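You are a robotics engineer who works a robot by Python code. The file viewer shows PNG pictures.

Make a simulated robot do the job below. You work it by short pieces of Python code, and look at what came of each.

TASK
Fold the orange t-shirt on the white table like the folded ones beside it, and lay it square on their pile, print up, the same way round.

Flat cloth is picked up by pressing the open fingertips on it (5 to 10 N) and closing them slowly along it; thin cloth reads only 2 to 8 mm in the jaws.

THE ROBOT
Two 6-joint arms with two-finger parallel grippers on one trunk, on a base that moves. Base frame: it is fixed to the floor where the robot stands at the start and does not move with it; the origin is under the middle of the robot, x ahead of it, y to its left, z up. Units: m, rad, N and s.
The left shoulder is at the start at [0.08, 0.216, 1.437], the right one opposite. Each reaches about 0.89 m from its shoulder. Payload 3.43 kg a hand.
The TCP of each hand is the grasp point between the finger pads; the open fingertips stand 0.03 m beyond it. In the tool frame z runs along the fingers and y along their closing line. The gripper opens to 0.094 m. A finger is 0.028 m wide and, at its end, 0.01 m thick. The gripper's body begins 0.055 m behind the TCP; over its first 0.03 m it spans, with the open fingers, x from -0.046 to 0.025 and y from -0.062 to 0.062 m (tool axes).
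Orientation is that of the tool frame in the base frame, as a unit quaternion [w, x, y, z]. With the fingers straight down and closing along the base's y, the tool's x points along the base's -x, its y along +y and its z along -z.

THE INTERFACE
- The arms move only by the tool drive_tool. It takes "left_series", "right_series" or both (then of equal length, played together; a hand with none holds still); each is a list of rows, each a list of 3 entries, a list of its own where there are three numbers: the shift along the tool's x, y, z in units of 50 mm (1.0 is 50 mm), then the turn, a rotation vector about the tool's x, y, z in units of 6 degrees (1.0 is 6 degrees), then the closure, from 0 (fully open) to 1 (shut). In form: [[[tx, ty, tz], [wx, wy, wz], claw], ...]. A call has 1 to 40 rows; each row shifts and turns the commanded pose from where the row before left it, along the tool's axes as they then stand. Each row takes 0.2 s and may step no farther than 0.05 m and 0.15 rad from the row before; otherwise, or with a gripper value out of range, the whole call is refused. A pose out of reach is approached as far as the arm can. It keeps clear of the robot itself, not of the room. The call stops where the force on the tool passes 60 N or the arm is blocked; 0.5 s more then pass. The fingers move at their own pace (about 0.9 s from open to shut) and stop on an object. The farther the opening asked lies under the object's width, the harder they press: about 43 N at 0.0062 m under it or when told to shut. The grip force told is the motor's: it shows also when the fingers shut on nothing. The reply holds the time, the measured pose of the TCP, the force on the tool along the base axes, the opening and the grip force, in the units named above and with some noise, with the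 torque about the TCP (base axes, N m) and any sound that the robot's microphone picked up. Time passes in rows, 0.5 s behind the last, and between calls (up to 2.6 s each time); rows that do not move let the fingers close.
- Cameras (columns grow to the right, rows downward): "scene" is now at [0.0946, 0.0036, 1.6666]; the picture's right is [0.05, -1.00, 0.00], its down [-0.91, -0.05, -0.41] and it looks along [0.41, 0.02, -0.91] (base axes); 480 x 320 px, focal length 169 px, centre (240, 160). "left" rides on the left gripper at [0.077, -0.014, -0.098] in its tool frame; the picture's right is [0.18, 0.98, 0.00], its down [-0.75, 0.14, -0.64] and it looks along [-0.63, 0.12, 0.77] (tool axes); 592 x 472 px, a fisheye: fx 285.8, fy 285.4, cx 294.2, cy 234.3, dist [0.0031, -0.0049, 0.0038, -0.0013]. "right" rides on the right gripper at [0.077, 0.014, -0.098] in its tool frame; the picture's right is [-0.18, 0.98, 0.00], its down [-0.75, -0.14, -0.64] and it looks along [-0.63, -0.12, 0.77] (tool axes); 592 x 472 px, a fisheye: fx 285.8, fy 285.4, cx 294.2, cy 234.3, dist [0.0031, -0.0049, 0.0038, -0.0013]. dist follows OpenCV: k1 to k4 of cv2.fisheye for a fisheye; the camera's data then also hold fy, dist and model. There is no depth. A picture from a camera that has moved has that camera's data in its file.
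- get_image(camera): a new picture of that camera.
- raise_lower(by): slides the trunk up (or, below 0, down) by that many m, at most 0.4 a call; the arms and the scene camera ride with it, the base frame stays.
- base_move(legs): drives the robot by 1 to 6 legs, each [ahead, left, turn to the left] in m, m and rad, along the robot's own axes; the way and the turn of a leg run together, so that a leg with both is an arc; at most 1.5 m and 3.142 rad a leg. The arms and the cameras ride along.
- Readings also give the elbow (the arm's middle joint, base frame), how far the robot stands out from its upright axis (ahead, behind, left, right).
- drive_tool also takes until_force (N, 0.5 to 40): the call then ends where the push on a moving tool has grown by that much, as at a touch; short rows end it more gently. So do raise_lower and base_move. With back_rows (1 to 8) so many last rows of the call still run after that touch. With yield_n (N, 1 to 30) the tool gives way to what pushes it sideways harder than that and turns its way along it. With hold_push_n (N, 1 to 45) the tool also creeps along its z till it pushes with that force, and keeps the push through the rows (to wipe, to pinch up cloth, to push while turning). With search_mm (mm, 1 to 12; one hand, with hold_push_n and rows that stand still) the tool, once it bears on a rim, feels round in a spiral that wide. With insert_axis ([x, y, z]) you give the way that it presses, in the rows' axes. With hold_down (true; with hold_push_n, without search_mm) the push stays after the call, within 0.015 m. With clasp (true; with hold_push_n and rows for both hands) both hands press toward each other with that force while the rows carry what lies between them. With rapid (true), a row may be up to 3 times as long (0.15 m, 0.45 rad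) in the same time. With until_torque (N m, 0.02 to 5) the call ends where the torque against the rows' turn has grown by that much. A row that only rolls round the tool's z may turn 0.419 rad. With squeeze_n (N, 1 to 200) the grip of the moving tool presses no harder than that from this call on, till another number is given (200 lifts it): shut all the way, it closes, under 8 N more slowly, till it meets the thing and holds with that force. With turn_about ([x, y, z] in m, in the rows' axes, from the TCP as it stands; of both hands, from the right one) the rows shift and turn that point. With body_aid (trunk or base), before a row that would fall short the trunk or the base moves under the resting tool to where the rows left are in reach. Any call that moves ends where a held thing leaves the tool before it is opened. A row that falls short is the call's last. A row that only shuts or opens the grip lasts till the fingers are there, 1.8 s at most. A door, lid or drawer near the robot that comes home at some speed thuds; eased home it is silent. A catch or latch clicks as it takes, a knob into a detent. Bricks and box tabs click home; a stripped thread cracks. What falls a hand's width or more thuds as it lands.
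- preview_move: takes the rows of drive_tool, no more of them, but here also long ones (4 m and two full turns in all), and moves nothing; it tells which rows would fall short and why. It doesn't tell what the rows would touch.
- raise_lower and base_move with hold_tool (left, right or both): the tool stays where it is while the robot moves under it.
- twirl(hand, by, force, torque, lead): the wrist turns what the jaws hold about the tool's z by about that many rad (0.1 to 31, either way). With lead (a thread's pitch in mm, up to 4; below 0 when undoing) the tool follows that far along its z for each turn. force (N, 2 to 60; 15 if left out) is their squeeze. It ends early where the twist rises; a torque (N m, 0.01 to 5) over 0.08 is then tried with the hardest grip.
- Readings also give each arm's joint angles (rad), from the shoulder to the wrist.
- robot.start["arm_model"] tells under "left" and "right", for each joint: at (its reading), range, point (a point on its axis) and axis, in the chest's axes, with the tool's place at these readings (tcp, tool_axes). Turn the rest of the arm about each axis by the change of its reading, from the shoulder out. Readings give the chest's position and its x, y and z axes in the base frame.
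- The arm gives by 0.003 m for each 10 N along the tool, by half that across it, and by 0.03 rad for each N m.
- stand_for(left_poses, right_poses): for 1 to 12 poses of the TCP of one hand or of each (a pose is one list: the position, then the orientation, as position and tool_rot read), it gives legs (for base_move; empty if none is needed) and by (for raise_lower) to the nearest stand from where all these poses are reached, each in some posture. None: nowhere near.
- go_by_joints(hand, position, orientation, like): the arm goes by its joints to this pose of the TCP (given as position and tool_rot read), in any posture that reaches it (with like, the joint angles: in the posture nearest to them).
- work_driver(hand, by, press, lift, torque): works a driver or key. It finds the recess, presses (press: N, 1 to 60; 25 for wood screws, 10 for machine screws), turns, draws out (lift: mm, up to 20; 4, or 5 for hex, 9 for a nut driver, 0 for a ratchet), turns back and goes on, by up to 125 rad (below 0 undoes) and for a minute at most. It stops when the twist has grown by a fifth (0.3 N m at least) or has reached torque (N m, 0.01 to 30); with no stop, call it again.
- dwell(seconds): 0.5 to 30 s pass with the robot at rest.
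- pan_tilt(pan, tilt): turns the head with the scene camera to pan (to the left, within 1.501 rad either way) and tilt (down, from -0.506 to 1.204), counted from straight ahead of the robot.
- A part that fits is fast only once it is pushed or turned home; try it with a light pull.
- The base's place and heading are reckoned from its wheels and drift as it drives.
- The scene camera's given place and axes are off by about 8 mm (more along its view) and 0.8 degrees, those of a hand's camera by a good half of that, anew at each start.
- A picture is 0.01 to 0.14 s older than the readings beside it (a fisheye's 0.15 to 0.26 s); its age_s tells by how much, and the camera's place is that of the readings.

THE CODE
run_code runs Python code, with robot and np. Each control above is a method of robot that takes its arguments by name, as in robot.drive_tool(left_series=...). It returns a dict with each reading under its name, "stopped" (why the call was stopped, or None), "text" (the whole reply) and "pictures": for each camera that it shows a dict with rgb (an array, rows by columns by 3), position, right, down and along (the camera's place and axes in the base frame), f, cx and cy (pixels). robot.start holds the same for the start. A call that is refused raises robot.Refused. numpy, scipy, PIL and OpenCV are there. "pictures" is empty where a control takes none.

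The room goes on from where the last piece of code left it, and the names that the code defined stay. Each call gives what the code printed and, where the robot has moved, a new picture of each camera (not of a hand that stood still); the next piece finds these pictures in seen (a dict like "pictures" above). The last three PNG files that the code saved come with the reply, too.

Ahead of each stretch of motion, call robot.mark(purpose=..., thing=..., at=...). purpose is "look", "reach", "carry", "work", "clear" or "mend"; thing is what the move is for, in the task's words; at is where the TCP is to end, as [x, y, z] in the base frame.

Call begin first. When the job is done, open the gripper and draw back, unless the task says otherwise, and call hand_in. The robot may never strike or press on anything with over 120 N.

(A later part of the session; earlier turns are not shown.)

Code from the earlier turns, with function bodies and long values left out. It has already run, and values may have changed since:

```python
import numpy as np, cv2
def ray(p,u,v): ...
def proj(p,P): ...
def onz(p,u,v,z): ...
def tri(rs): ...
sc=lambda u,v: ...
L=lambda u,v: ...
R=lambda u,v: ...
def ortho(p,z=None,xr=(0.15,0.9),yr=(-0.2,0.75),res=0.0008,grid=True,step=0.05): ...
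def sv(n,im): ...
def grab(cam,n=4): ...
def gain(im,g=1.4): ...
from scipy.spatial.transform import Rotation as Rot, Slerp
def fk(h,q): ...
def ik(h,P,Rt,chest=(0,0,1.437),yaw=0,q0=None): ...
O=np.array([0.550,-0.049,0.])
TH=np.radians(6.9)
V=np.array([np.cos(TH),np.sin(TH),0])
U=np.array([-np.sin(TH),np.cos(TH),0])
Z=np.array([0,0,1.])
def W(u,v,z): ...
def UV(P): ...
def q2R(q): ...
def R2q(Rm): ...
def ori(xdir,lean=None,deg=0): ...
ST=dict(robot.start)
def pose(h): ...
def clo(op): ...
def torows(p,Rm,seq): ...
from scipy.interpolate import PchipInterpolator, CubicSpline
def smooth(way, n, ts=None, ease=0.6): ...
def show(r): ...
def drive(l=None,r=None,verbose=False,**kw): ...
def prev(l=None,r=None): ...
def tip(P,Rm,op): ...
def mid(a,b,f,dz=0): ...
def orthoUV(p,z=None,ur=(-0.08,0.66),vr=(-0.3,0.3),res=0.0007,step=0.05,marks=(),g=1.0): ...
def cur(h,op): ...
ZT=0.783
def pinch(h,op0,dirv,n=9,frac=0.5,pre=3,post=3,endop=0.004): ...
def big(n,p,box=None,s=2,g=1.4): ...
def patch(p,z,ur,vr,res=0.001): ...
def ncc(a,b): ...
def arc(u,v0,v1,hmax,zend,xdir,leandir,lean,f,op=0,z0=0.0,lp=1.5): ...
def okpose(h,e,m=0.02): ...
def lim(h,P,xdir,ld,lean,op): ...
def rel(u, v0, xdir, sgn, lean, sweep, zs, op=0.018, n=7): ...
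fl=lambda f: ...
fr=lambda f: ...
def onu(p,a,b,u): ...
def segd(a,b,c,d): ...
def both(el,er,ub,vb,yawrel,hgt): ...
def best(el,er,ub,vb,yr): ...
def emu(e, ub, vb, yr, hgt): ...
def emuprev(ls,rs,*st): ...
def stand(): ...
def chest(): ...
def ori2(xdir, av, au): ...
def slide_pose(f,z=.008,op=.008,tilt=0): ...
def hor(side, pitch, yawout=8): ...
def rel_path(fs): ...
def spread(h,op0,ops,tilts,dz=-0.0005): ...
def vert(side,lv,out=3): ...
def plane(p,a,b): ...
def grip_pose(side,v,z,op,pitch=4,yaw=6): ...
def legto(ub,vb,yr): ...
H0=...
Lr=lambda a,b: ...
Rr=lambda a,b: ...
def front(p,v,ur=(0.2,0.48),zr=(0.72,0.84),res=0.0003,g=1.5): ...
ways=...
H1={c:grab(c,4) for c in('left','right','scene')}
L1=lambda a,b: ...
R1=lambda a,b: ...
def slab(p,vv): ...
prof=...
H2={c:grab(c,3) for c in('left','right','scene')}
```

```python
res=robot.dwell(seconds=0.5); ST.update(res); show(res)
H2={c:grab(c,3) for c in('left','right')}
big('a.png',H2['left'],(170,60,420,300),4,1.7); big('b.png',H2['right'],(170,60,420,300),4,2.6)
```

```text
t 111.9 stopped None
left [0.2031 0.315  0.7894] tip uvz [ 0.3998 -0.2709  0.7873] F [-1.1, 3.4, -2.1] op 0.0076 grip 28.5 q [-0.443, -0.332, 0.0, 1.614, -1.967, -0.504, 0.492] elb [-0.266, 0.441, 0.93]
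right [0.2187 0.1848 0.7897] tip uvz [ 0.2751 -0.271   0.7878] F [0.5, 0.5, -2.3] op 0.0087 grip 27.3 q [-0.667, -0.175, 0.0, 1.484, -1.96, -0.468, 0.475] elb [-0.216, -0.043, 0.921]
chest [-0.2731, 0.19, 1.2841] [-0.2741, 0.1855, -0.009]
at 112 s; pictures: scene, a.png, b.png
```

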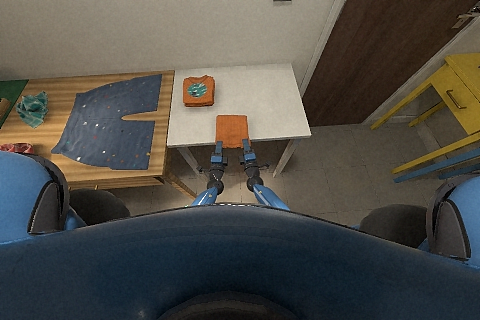

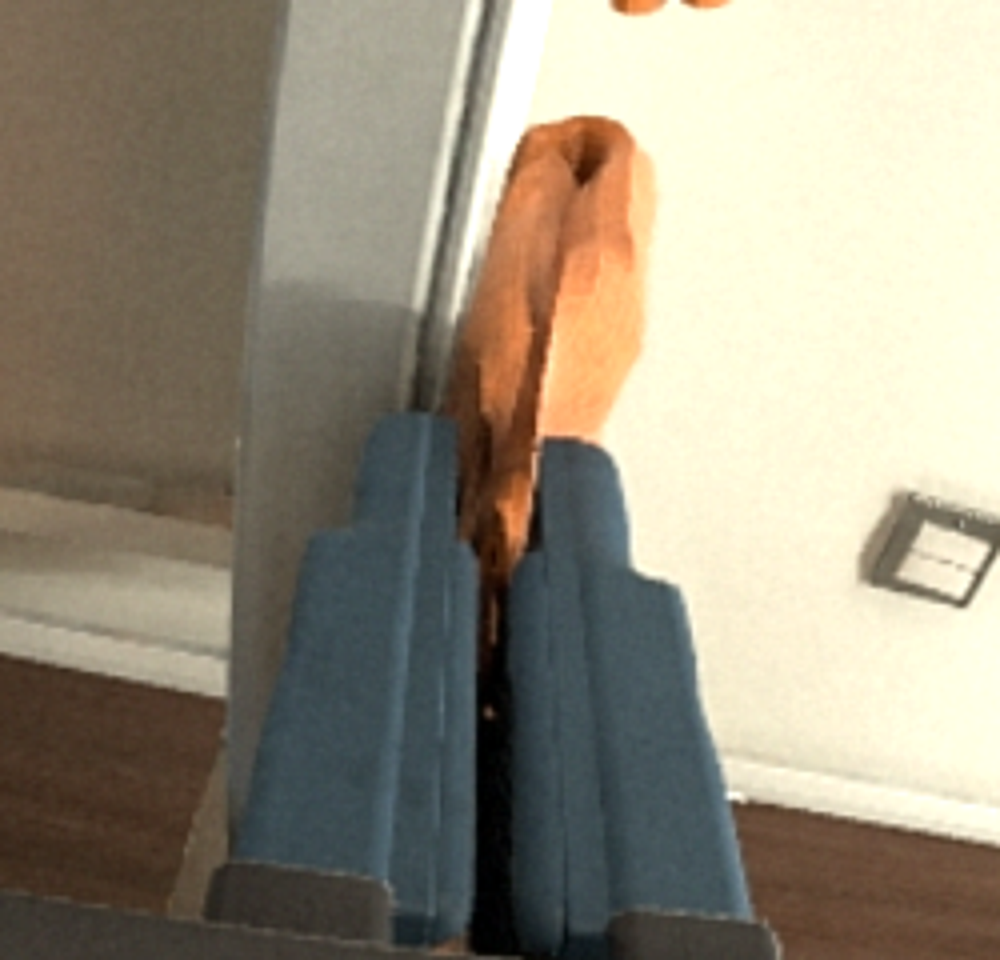

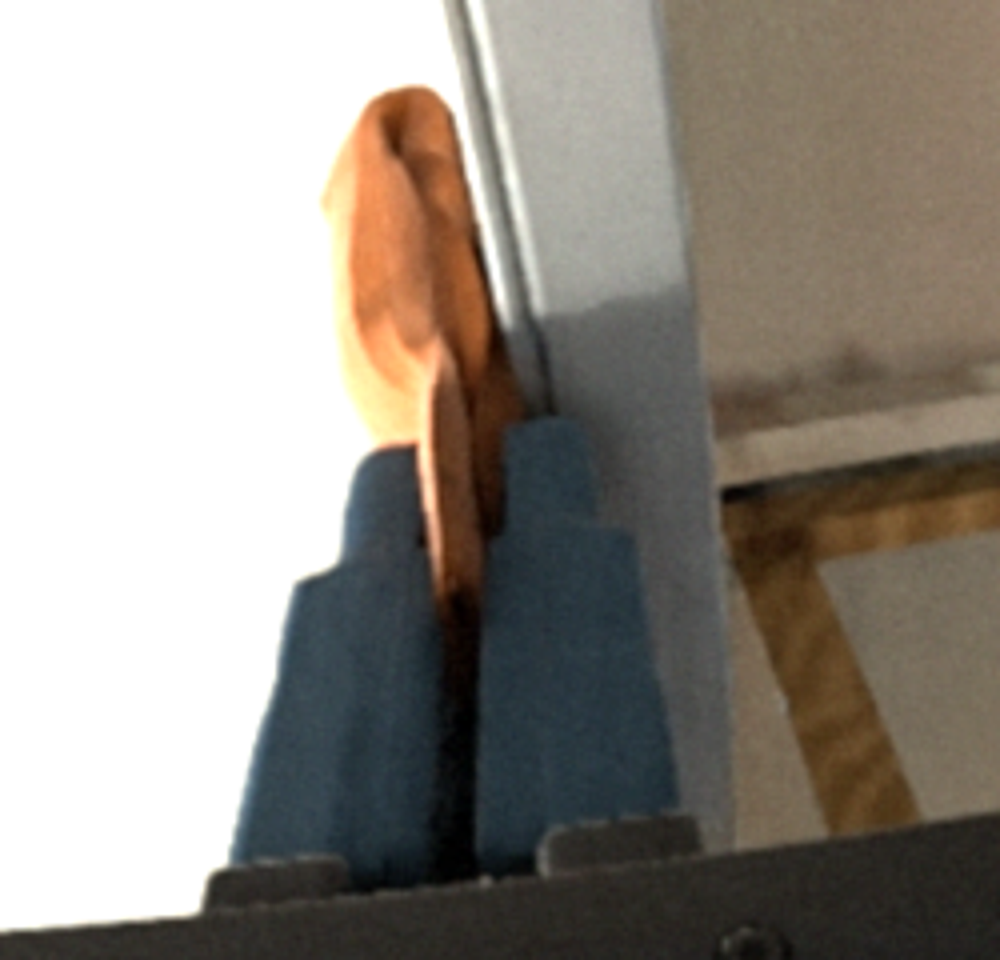

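```python
PU=0.505; HW=0.0624
def pair(u,v,z,pitch,op=0,yawout=6,turn=0):
    # both tips; pitch 0 = fingers level toward the wall, 90 = straight down; turn = rotation of the pair about z
    Rz=Rot.from_euler('z',np.radians(turn)).as_matrix(); m=W(u,v,z)
    return [tip(m+Rz@(s*HW*U),Rz@hor(h,pitch,yawout),op) for h,s in(('left',1),('right',-1))]
S4=(.335,-.545,10.,1.284)
u0,v0,y0,_=stand(); dy=y0-S4[2]
off=Rot.from_euler('z',np.radians(dy)).as_matrix()@((PU-S4[0])*U+(-.07-S4[1])*V)
uh,vh=u0+off@U,v0+off@V; print(uh,vh,dy)
keys=[(.3375,-.271,ZT+.0045,4,0),(.3375,-.268,ZT+.04,10,0),(.3375,-.252,ZT+.10,26,0),(.341,-.25,ZT+.17,38,-3),(uh,vh,1.02,43,dy)]
ks=np.array([0,1,2.2,3.6,5.2]); f=PchipInterpolator(ks/ks[-1],np.array(keys))
s=np.arange(1,25)/24; s=.5*s+.5*(.5-.5*np.cos(np.pi*s))
ps=[pair(a[0],a[1],a[2],a[3],0,6,a[4]) for a in f(np.clip(s,0,1))]
l=[p[0] for p in ps]; r=[p[1] for p in ps]
res=prev(l,r)
print('final stand:')
fin=[pair(PU,v,z,p) for v,z,p in[(-.07,1.02,43),(-.045,.985,48),(0,.955,58),(.05,.92,70),(.09,.885,82),(.117,.862,92),(.16,.868,90)]]
print([both(a,b,*S4)[:3] for a,b in fin])
```

```text
0.3559404058980252 -0.28430932577747625 -17.444293531604593
every row is in reach
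final stand:
[(0.0, 0.0, np.float64(0.144)), (0.0, 0.0, np.float64(0.144)), (0.0, 0.0, np.float64(0.144)), (0.0, 0.0, np.float64(0.144)), (0.0, 0.0, np.float64(0.144)), (0.0, 0.0, np.float64(0.144)), (0.004, 0.0, np.float64(0.144))]
at 112 s; pictures: scene
```

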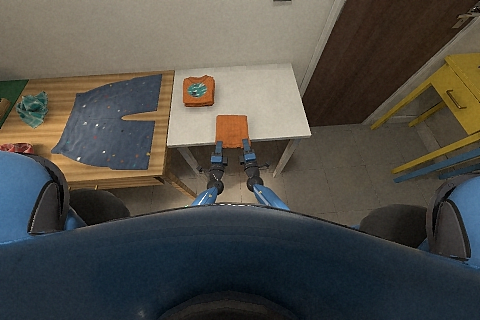

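```python
robot.mark(purpose="carry",thing="folded orange t-shirt to the pile",at=W(PU+HW,.117,.892).round(3).tolist())
res=drive(l[:11],r[:11])
B={c:grab(c,2) for c in('left','right','scene')}
big('a.png',B['scene'],(170,70,300,190),8,1.4)
```

```text
t 114.6 stopped None
left [0.2253 0.317  0.9035] tip uvz [ 0.3993 -0.2519  0.8898] F [-1.6, 2.0, -0.8] op 0.0076 grip 28.5 q [-0.353, -0.271, 0.0, 2.187, -0.417, -0.895, -1.073] elb [-0.248, 0.426, 0.925]
right [0.2407 0.1878 0.9027] tip uvz [ 0.2752 -0.252   0.8891] F [0.4, 0.7, -2.4] op 0.0087 grip 27.0 q [-0.599, -0.103, 0.0, 2.028, -0.414, -0.894, -1.087] elb [-0.196, -0.027, 0.92]
chest [-0.2731, 0.1901, 1.284] [-0.2741, 0.1855, -0.009]
at 115 s; pictures: scene, right, left, a.png
```

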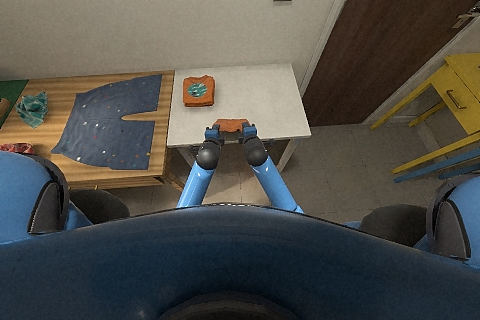

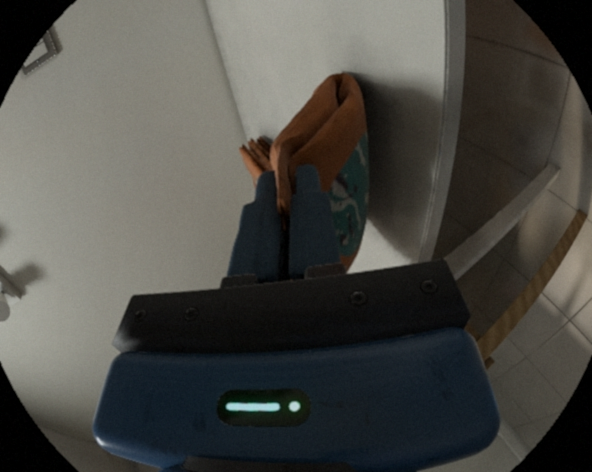

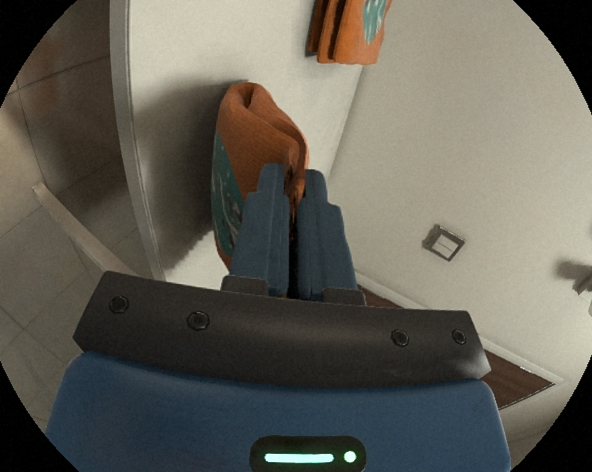

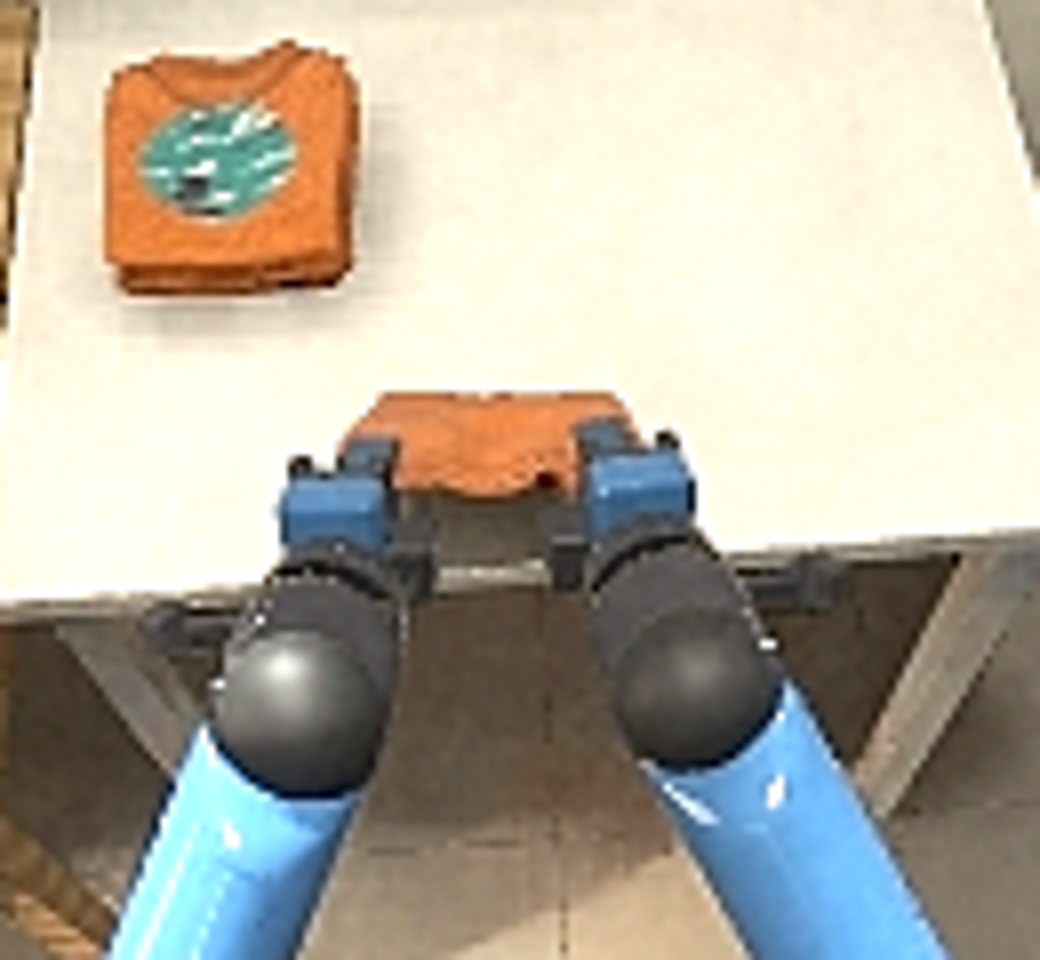

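```python
res=drive(l[11:],r[11:])
u0,v0,y0,_=stand(); turn=np.radians(S4[2]-y0)
d=(S4[0]-u0)*U+(S4[1]-v0)*V; hd=TH+np.radians(y0)+turn/2; k=(turn/2)/np.sin(turn/2)
leg=[float(k*(d[0]*np.cos(hd)+d[1]*np.sin(hd))),float(k*(-d[0]*np.sin(hd)+d[1]*np.cos(hd))),float(turn)]; print(leg)
ok=min(ST['left_opening'],ST['right_opening'])>0.006
if ok:
    res=robot.base_move(legs=[leg]); ST.update(res); show(res); print(stand())
    J0={c:grab(c,4) for c in('left','right','scene')}
    kw=dict(z=0.833,ur=(0.34,0.68),vr=(-0.14,0.22),res=0.0004,step=.02)
    sv('a.png',orthoUV(J0['left'],g=1.2,**kw)); sv('b.png',orthoUV(J0['right'],g=1.6,**kw)); sv('c.png',orthoUV(J0['scene'],g=1.1,**kw))
```

```text
t 120.9 stopped None
left [0.2149 0.3393 1.0395] tip uvz [ 0.4163 -0.266   1.0192] F [-0.3, 1.9, -0.6] op 0.0076 grip 27.3 q [-0.058, 0.084, 0.0, 2.513, 0.192, -1.782, -1.613] elb [-0.124, 0.4, 0.926]
right [0.1918 0.2098 1.0403] tip uvz [ 0.2965 -0.3028  1.0199] F [-0.5, 0.7, 0.0] op 0.0084 grip 26.0 q [-0.806, 0.25, 0.0, 2.278, -0.602, -1.847, -1.012] elb [-0.108, 0.063, 0.942]
chest [-0.2731, 0.1903, 1.284] [-0.2741, 0.1855, -0.009]
[0.24423916534395998, -0.006905555156537471, 0.3044603578108497]
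t 124.1 stopped None
left [0.3892 0.5052 1.0394] tip uvz [ 0.5663 -0.0712  1.0191] F [-1.9, 1.0, -1.8] op 0.0076 grip 27.6 q [-0.059, 0.086, 0.0, 2.512, 0.19, -1.784, -1.613] elb [0.047, 0.463, 0.926]
right [0.4051 0.3746 1.0399] tip uvz [ 0.441  -0.0712  1.0194] F [0.6, -0.3, -0.5] op 0.0084 grip 26.7 q [-0.805, 0.25, 0.0, 2.278, -0.6, -1.848, -1.012] elb [0.162, 0.146, 0.942]
chest [-0.0331, 0.2184, 1.284] [-0.0323, 0.2219, 0.29]
(np.float64(0.3355151039564165), np.float64(-0.5467522153746751), np.float64(9.797048972372915), np.float64(1.284))
at 125 s; pictures: scene, right, left, a.png, b.png, c.png
```

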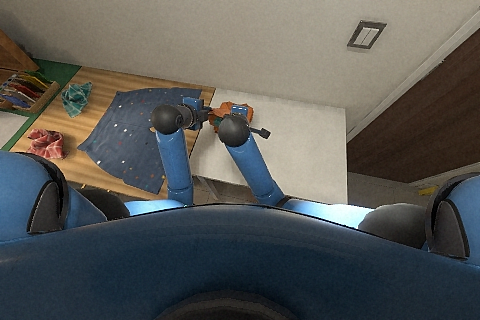

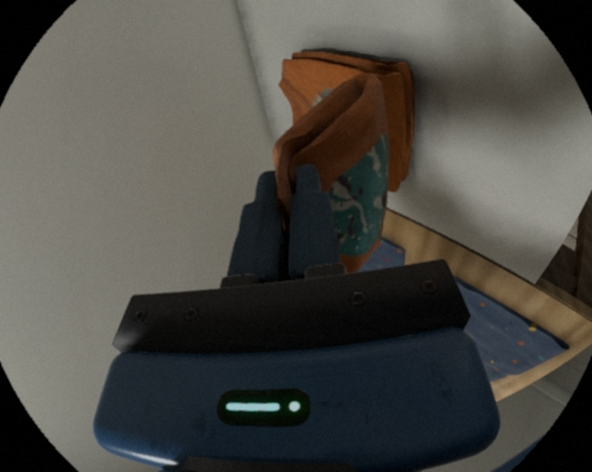

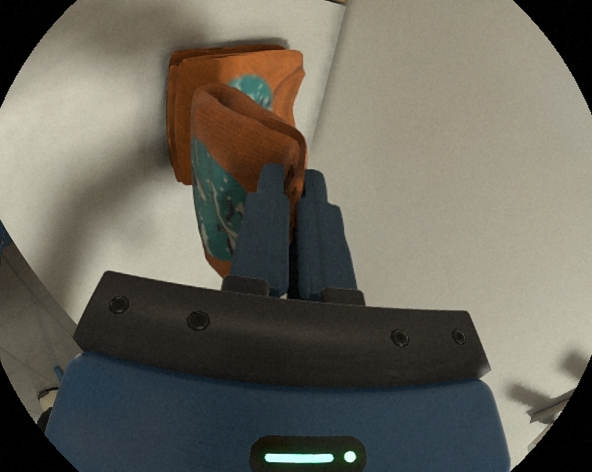

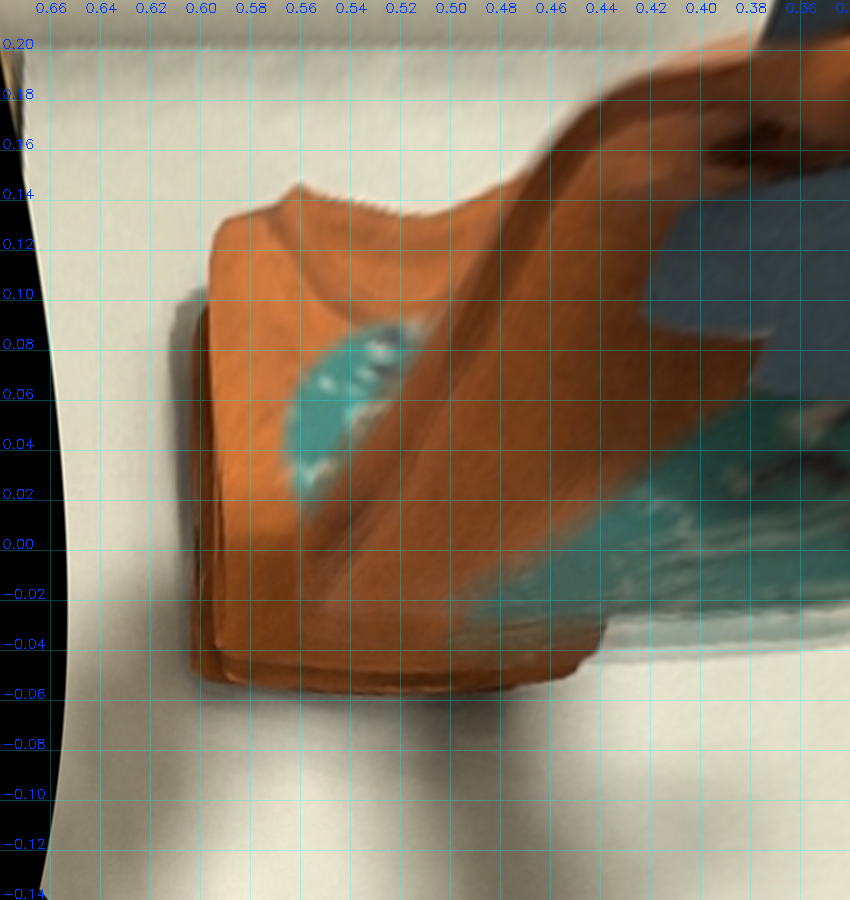

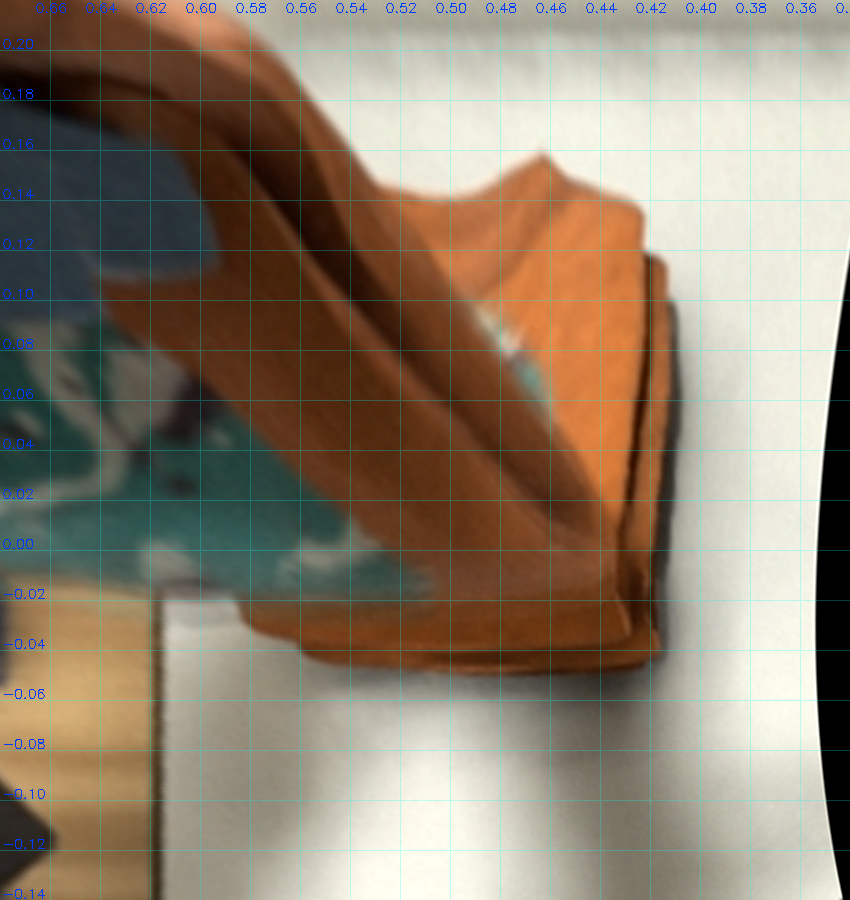

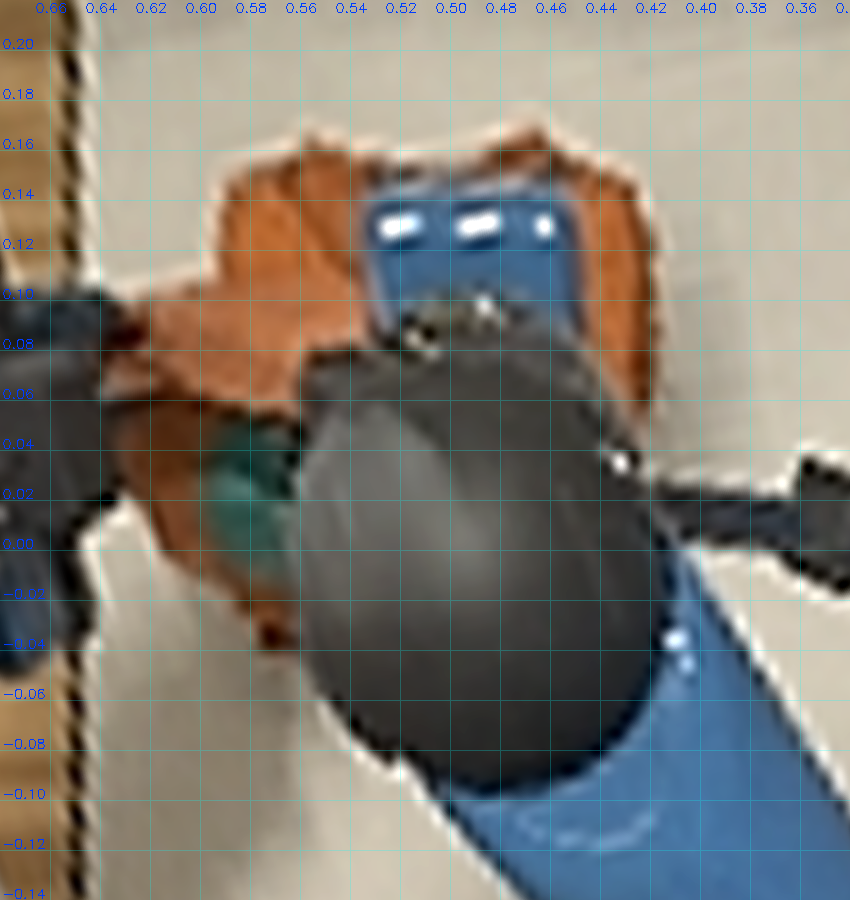

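```python
print('left crease',[UV(onz(J0['left'],205,87,z)).round(3) for z in(.86,.875,.89)],'right crease',[UV(onz(J0['right'],370,75,z)).round(3) for z in(.86,.875,.89)])
def okpair(p,m=0.015):
    c,y=chest()
    for h,e in zip(('left','right'),p):
        q,err,pts=ik(h,e[0],e[1],c,y,ST[h+'_joint angles'])
        if err>5e-4 or q[5]<-2.007+m or q[3]<0.3 or q[3]>2.55: return False
    return True
for v,z in[(-.07,1.0),(-.085,.985),(-.085,.965),(-.07,.965),(-.04,.965),(-.01,.955),(.02,.94),(.05,.915),(.075,.89),(.095,.87),(.106,.86),(.13,.86),(.15,.87),(.16,.89)]:
    ok=[p for p in range(30,116,3) if okpair(pair(.508,v,z,p))]; print(v,z,(ok[0],ok[-1]) if ok else None)
```

```text
left crease [array([ 0.57 , -0.028,  0.86 ]), array([ 0.575, -0.037,  0.875]), array([ 0.581, -0.046,  0.89 ])] right crease [array([ 0.427, -0.016,  0.86 ]), array([ 0.422, -0.026,  0.875]), array([ 0.417, -0.036,  0.89 ])]
-0.07 1.0 (30, 54)
-0.085 0.985 (30, 54)
-0.085 0.965 (30, 57)
-0.07 0.965 (30, 60)
-0.04 0.965 (30, 60)
-0.01 0.955 (30, 63)
0.02 0.94 (30, 69)
0.05 0.915 (30, 78)
0.075 0.89 (30, 108)
0.095 0.87 (30, 102)
0.106 0.86 (30, 99)
0.13 0.86 (30, 93)
0.15 0.87 (30, 90)
0.16 0.89 (30, 87)
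at 125 s; pictures: none, as the robot has not moved
```

```python
robot.mark(purpose="carry",thing="folded orange t-shirt onto the pile",at=W(.508+HW,.106,.892).round(3).tolist())
keys=np.array([(.5037,-.0712,1.0192,43),(.506,-.086,1.0,50),(.508,-.088,.972,55),(.508,-.055,.966,58),(.508,-.01,.955,62),(.508,.025,.938,68),(.508,.06,.91,79),(.508,.087,.88,90)])
ks=np.r_[0,np.cumsum(np.linalg.norm(np.diff(keys[:,:3],axis=0),axis=1))]; f=PchipInterpolator(ks/ks[-1],keys)
s=np.arange(1,27)/26; s=.6*s+.4*(.5-.5*np.cos(np.pi*s))
ps=[pair(*a) for a in f(np.clip(s,0,1))]
print([okpair(p,0) for p in ps])
l=[p[0] for p in ps]; r=[p[1] for p in ps]
res=prev(l,r)
if 'every row' in res['text']:
    res=drive(l,r)
    K0={c:grab(c,4) for c in('left','right','scene')}
    kw=dict(z=0.84,ur=(0.38,0.64),vr=(-0.10,0.19),res=0.0003,step=.02)
    sv('a.png',orthoUV(K0['left'],g=1.3,**kw)); sv('b.png',orthoUV(K0['right'],g=1.8,**kw)); sv('c.png',orthoUV(K0['scene'],g=1.2,**kw))
```

```text
[True, True, True, True, True, True, True, True, True, True, True, True, True, True, True, True, True, True, True, True, True, True, True, True, True, True]
every row is in reach
t 131.8 stopped None
left [0.5669 0.5306 0.9102] tip uvz [0.5703 0.0865 0.8804] F [-1.6, 0.5, -0.1] op 0.0076 grip 27.7 q [-0.113, 0.771, 0.0, 1.119, 0.11, -1.89, -1.59] elb [0.255, 0.497, 1.05]
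right [0.5824 0.4003 0.9102] tip uvz [0.4453 0.0862 0.8804] F [-1.7, 0.1, 1.6] op 0.0084 grip 26.0 q [-0.332, 0.764, 0.0, 1.129, 0.094, -1.84, -1.038] elb [0.33, 0.196, 1.049]
chest [-0.034, 0.2179, 1.2841] [-0.0322, 0.2219, 0.29]
at 133 s; pictures: scene, right, left, a.png, b.png, c.png
```

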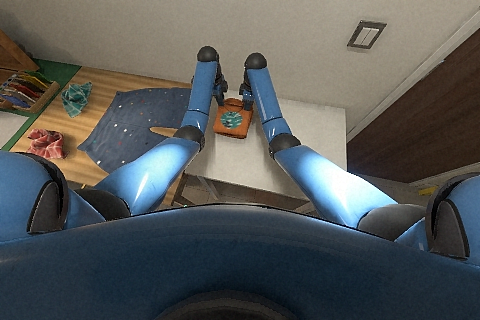

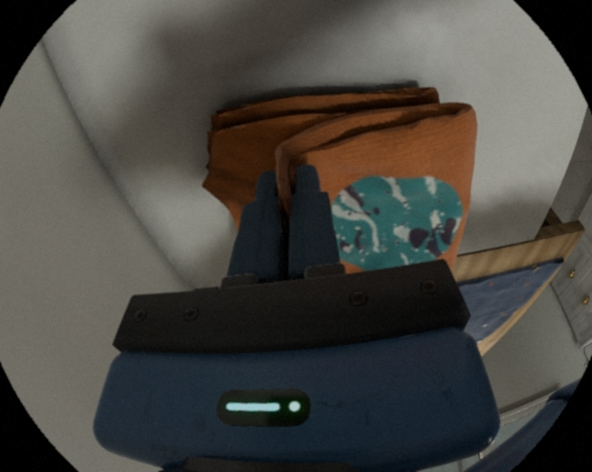

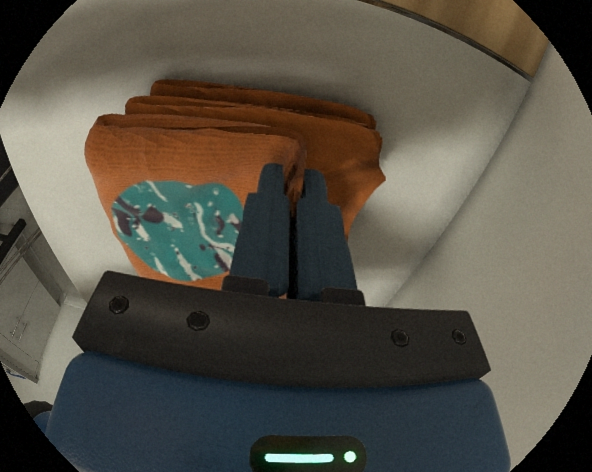

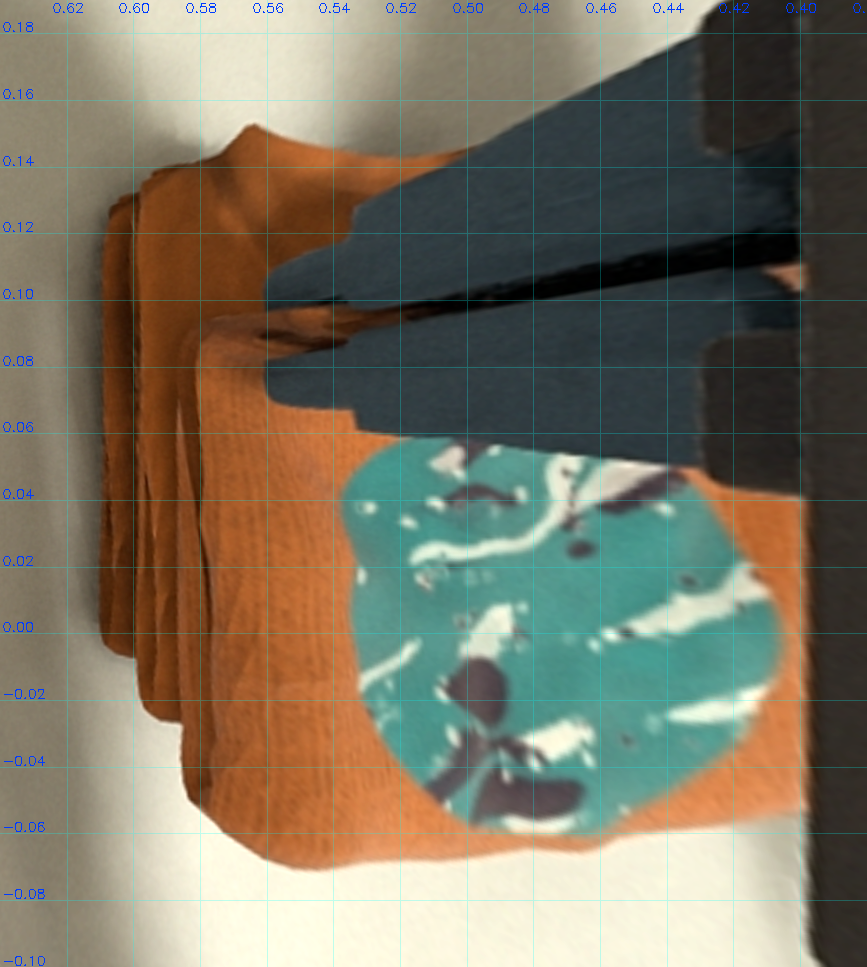

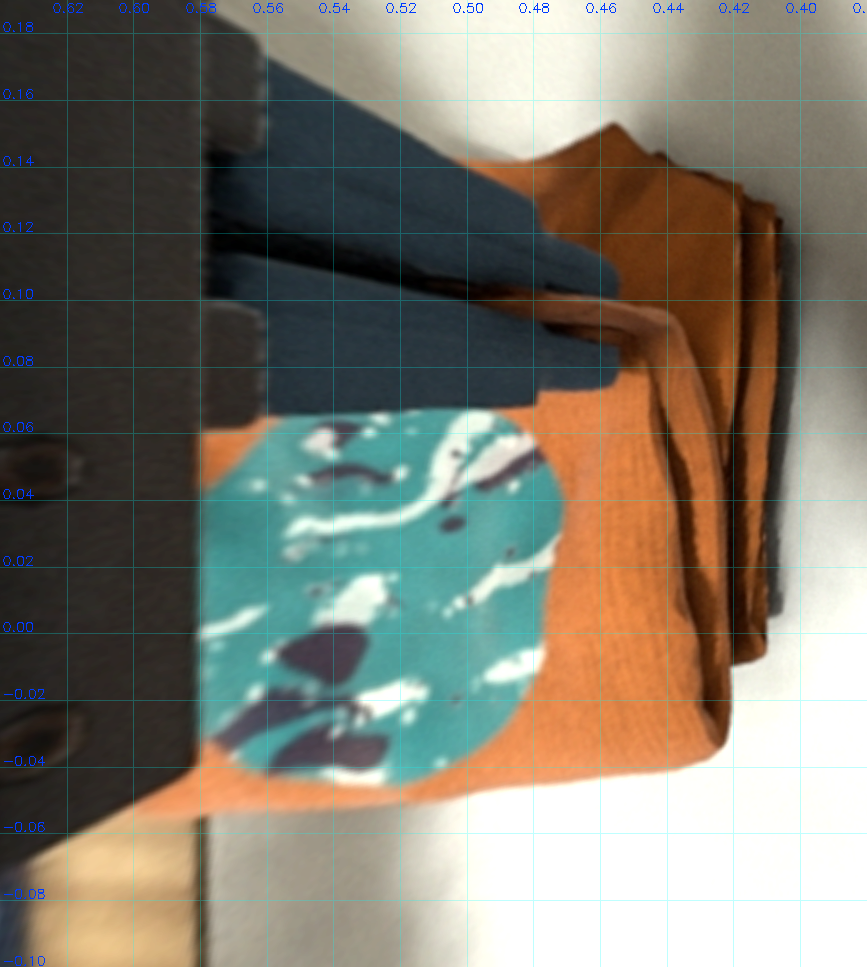

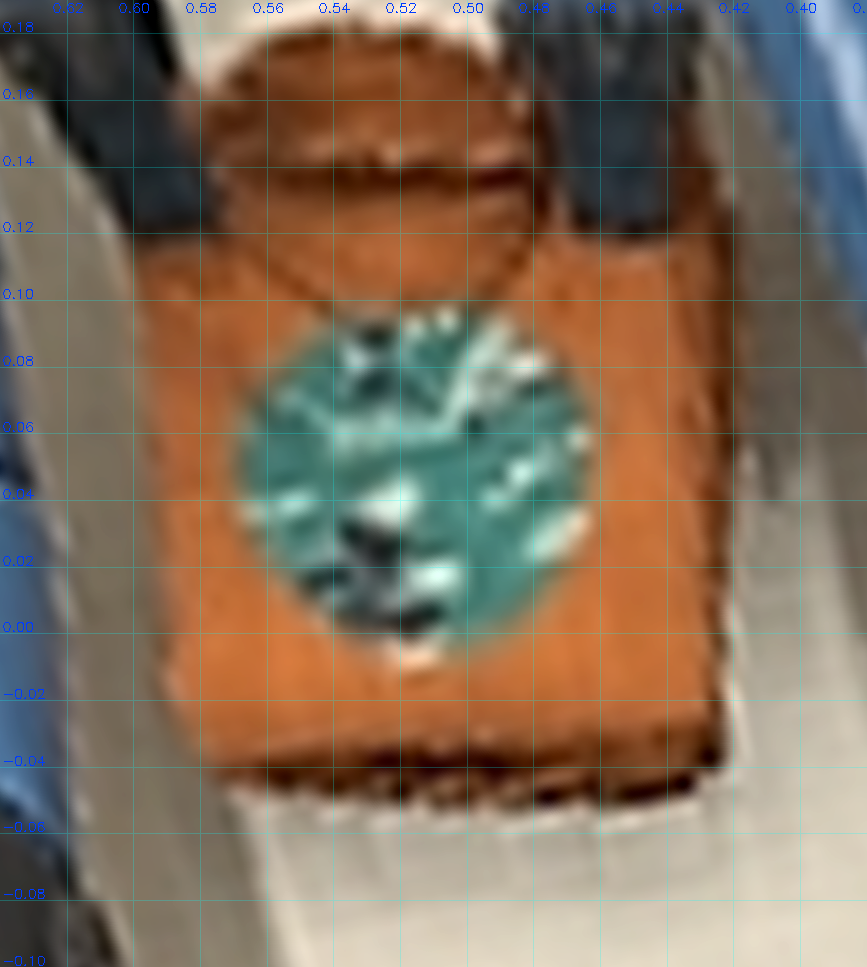

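```python
a=[pair(.508,v,z,p,op,6,t) for v,z,p,op,t in[(.091,.875,92,0,-.3),(.096,.869,94,0,-.6),(.100,.863,95,0,-.9),(.102,.859,96,0,-1),(.102,.858,96,0,-1)]]
b=[pair(.508,v,z,p,op,6,-1) for v,z,p,op in[(.102,.859,96,.02),(.103,.860,96,.03),(.106,.861,96,.04),(.111,.862,95,.05),(.117,.863,94,.06),(.124,.864,93,.06),(.131,.866,92,.06),(.137,.870,90,.06),(.141,.878,89,.06),(.142,.890,87,.06),(.141,.903,85,.06)]]
print([okpair(p,0) for p in a+b])
res=prev([p[0] for p in a+b],[p[1] for p in a+b])
if 'every row' in res['text']:
    res=drive([p[0] for p in a],[p[1] for p in a])
    K1={c:grab(c,2) for c in('left','right')}
    robot.mark(purpose="clear",thing="folded orange t-shirt on the pile",at=b[-1][0][0].round(3).tolist())
    res=drive([p[0] for p in b],[p[1] for p in b])
    K2={c:grab(c,4) for c in('left','right','scene')}
    kw=dict(z=0.845,ur=(0.38,0.64),vr=(-0.09,0.20),res=0.0003,step=.02)
    sv('a.png',orthoUV(K2['left'],g=1.3,**kw)); sv('b.png',orthoUV(K2['right'],g=1.8,**kw)); sv('c.png',orthoUV(K2['scene'],g=1.2,**kw))
```

```text
[True, True, True, True, True, True, True, True, True, True, True, True, True, True, True, True]
every row is in reach
t 137.2 stopped None
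left [0.5866 0.5331 0.8883] tip uvz [0.5703 0.1031 0.8586] F [-1.5, -1.0, 1.0] op 0.0076 grip 27.6 q [-0.119, 0.941, 0.0, 0.717, 0.101, -1.768, -1.625] elb [0.291, 0.502, 1.101]
right [0.601  0.4024 0.8881] tip uvz [0.4452 0.1018 0.8584] F [-1.4, 0.6, 2.0] op 0.0084 grip 26.1 q [-0.3, 0.895, 0.0, 0.805, 0.143, -1.742, -1.054] elb [0.359, 0.205, 1.087]
chest [-0.0338, 0.218, 1.2841] [-0.0322, 0.2219, 0.29]
t 139.9 stopped None
left [0.6195 0.537  0.932 ] tip uvz [0.5703 0.1418 0.9023] F [-0.5, 1.0, 0.9] op 0.0599 grip 0.0 q [-0.117, 0.929, 0.0, 0.88, 0.112, -1.735, -1.627] elb [0.288, 0.501, 1.097]
right [0.6319 0.4073 0.9326] tip uvz [0.4462 0.1388 0.9029] F [-0.6, -0.6, 0.5] op 0.0599 grip 0.0 q [-0.309, 0.887, 0.0, 0.962, 0.049, -1.723, -1.066] elb [0.356, 0.206, 1.084]
chest [-0.034, 0.2179, 1.2841] [-0.0323, 0.2219, 0.29]
at 140 s; pictures: scene, right, left, a.png, b.png, c.png
```

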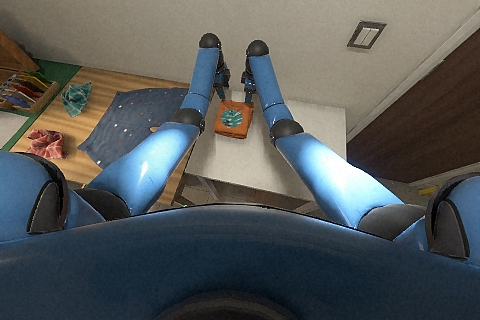

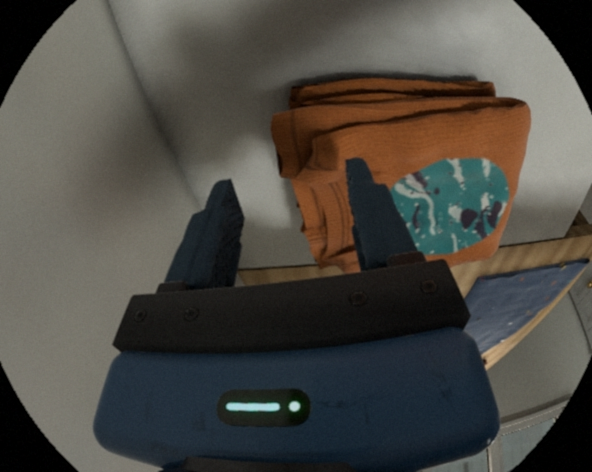

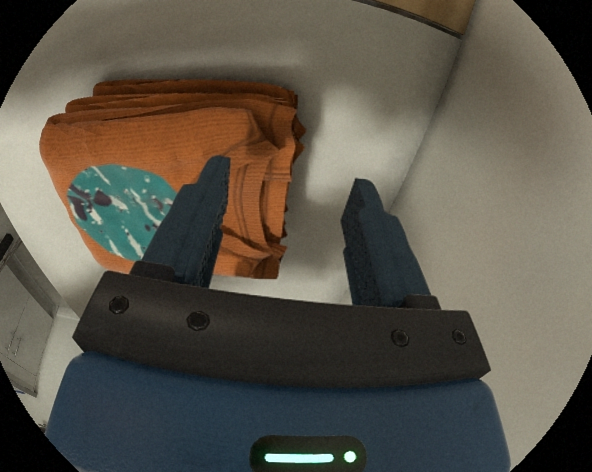

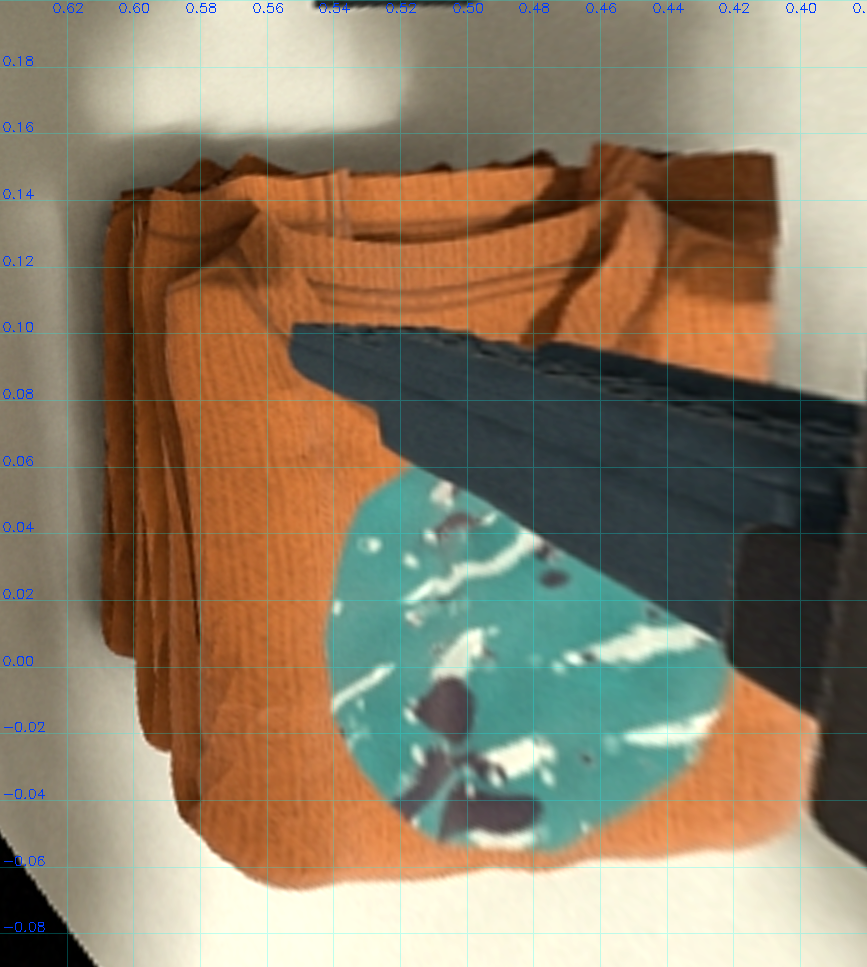

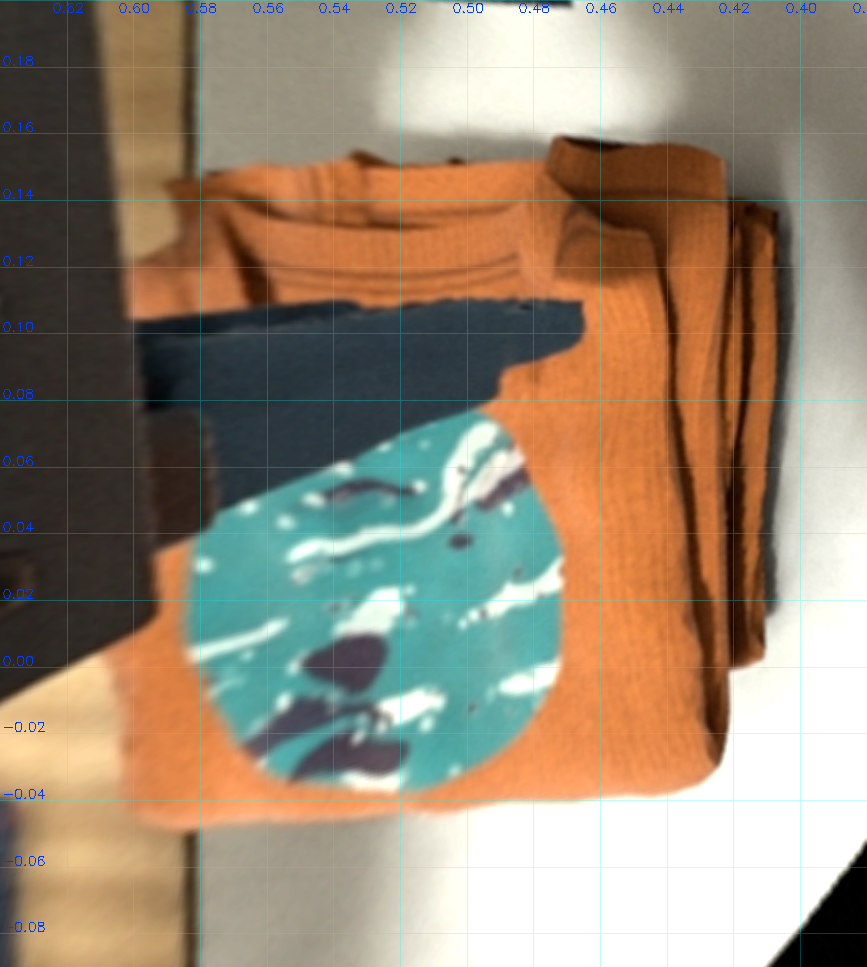

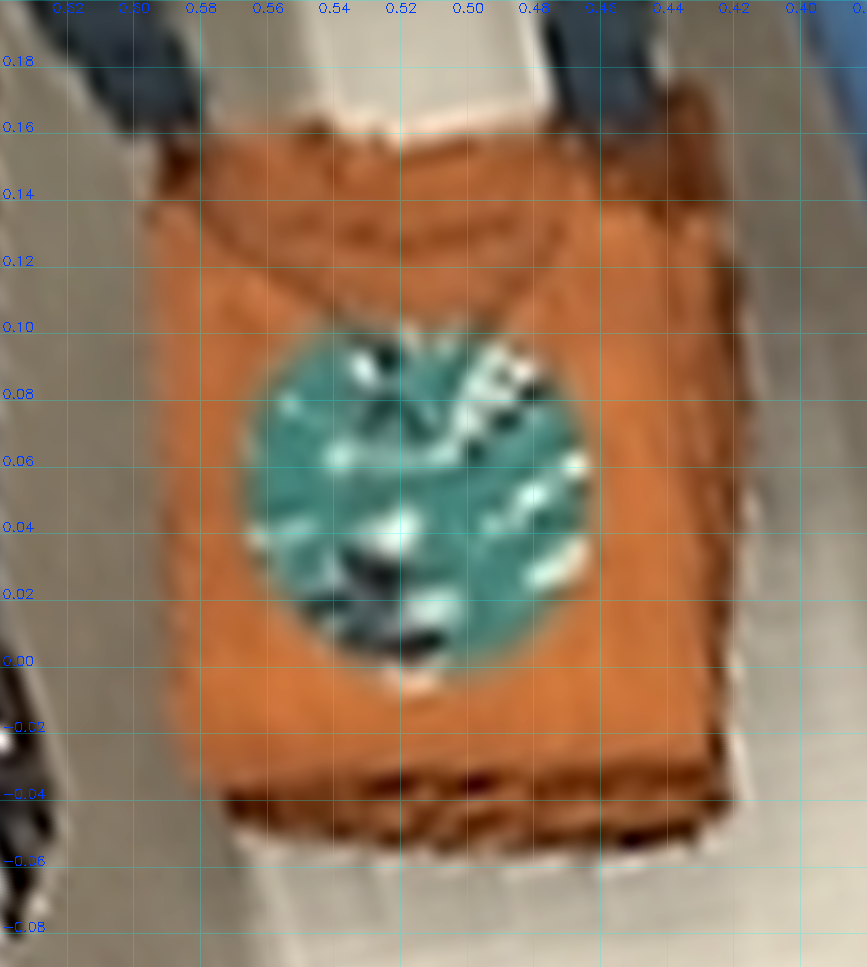

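```python
big('a.png',K2['left'],(30,60,330,300),3.8,1.6); big('b.png',K2['right'],(250,60,550,300),3.8,2.0)
def kl(u,v): return ray(K2['left'],*proj(K2['left'],W(u,v,.845)))
def kr(u,v): return ray(K2['right'],*proj(K2['right'],W(u,v,.845)))
px=lambda x,y:(0.64-x*.0003,0.20-y*.0003)
for nm,a,b in[('left neck tip',(252,198),(225,197)),('right neck tip',(640,188),(560,200)),('right hem corner',(773,155),(724,160)),('hem right inner',(593,145),(556,138)),('print dot',(554,579),(460,541)),('print dot2',(370,545),(204,565)),('dark spot',(447,710),(345,662)),('seam at hem',(340,172),(325,168))]:
    P,e=tri([kl(*px(*a)),kr(*px(*b))]); print(nm,UV(P).round(3),e)
```

```text
left neck tip [0.567 0.14  0.85 ] [0.0, 0.0]
right neck tip [0.464 0.14  0.858] [0.0019, 0.0019]
right hem corner [0.42  0.151 0.853] [0.0009, 0.0009]
hem right inner [0.469 0.156 0.851] [0.0008, 0.0008]
print dot [0.491 0.039 0.86 ] [0.0044, 0.0044]
print dot2 [0.546 0.045 0.869] [0.0028, 0.0028]
dark spot [0.523 0.006 0.862] [0.005, 0.005]
seam at hem [0.54  0.149 0.848] [0.0005, 0.0005]
at 140 s; pictures: a.png, b.png
```

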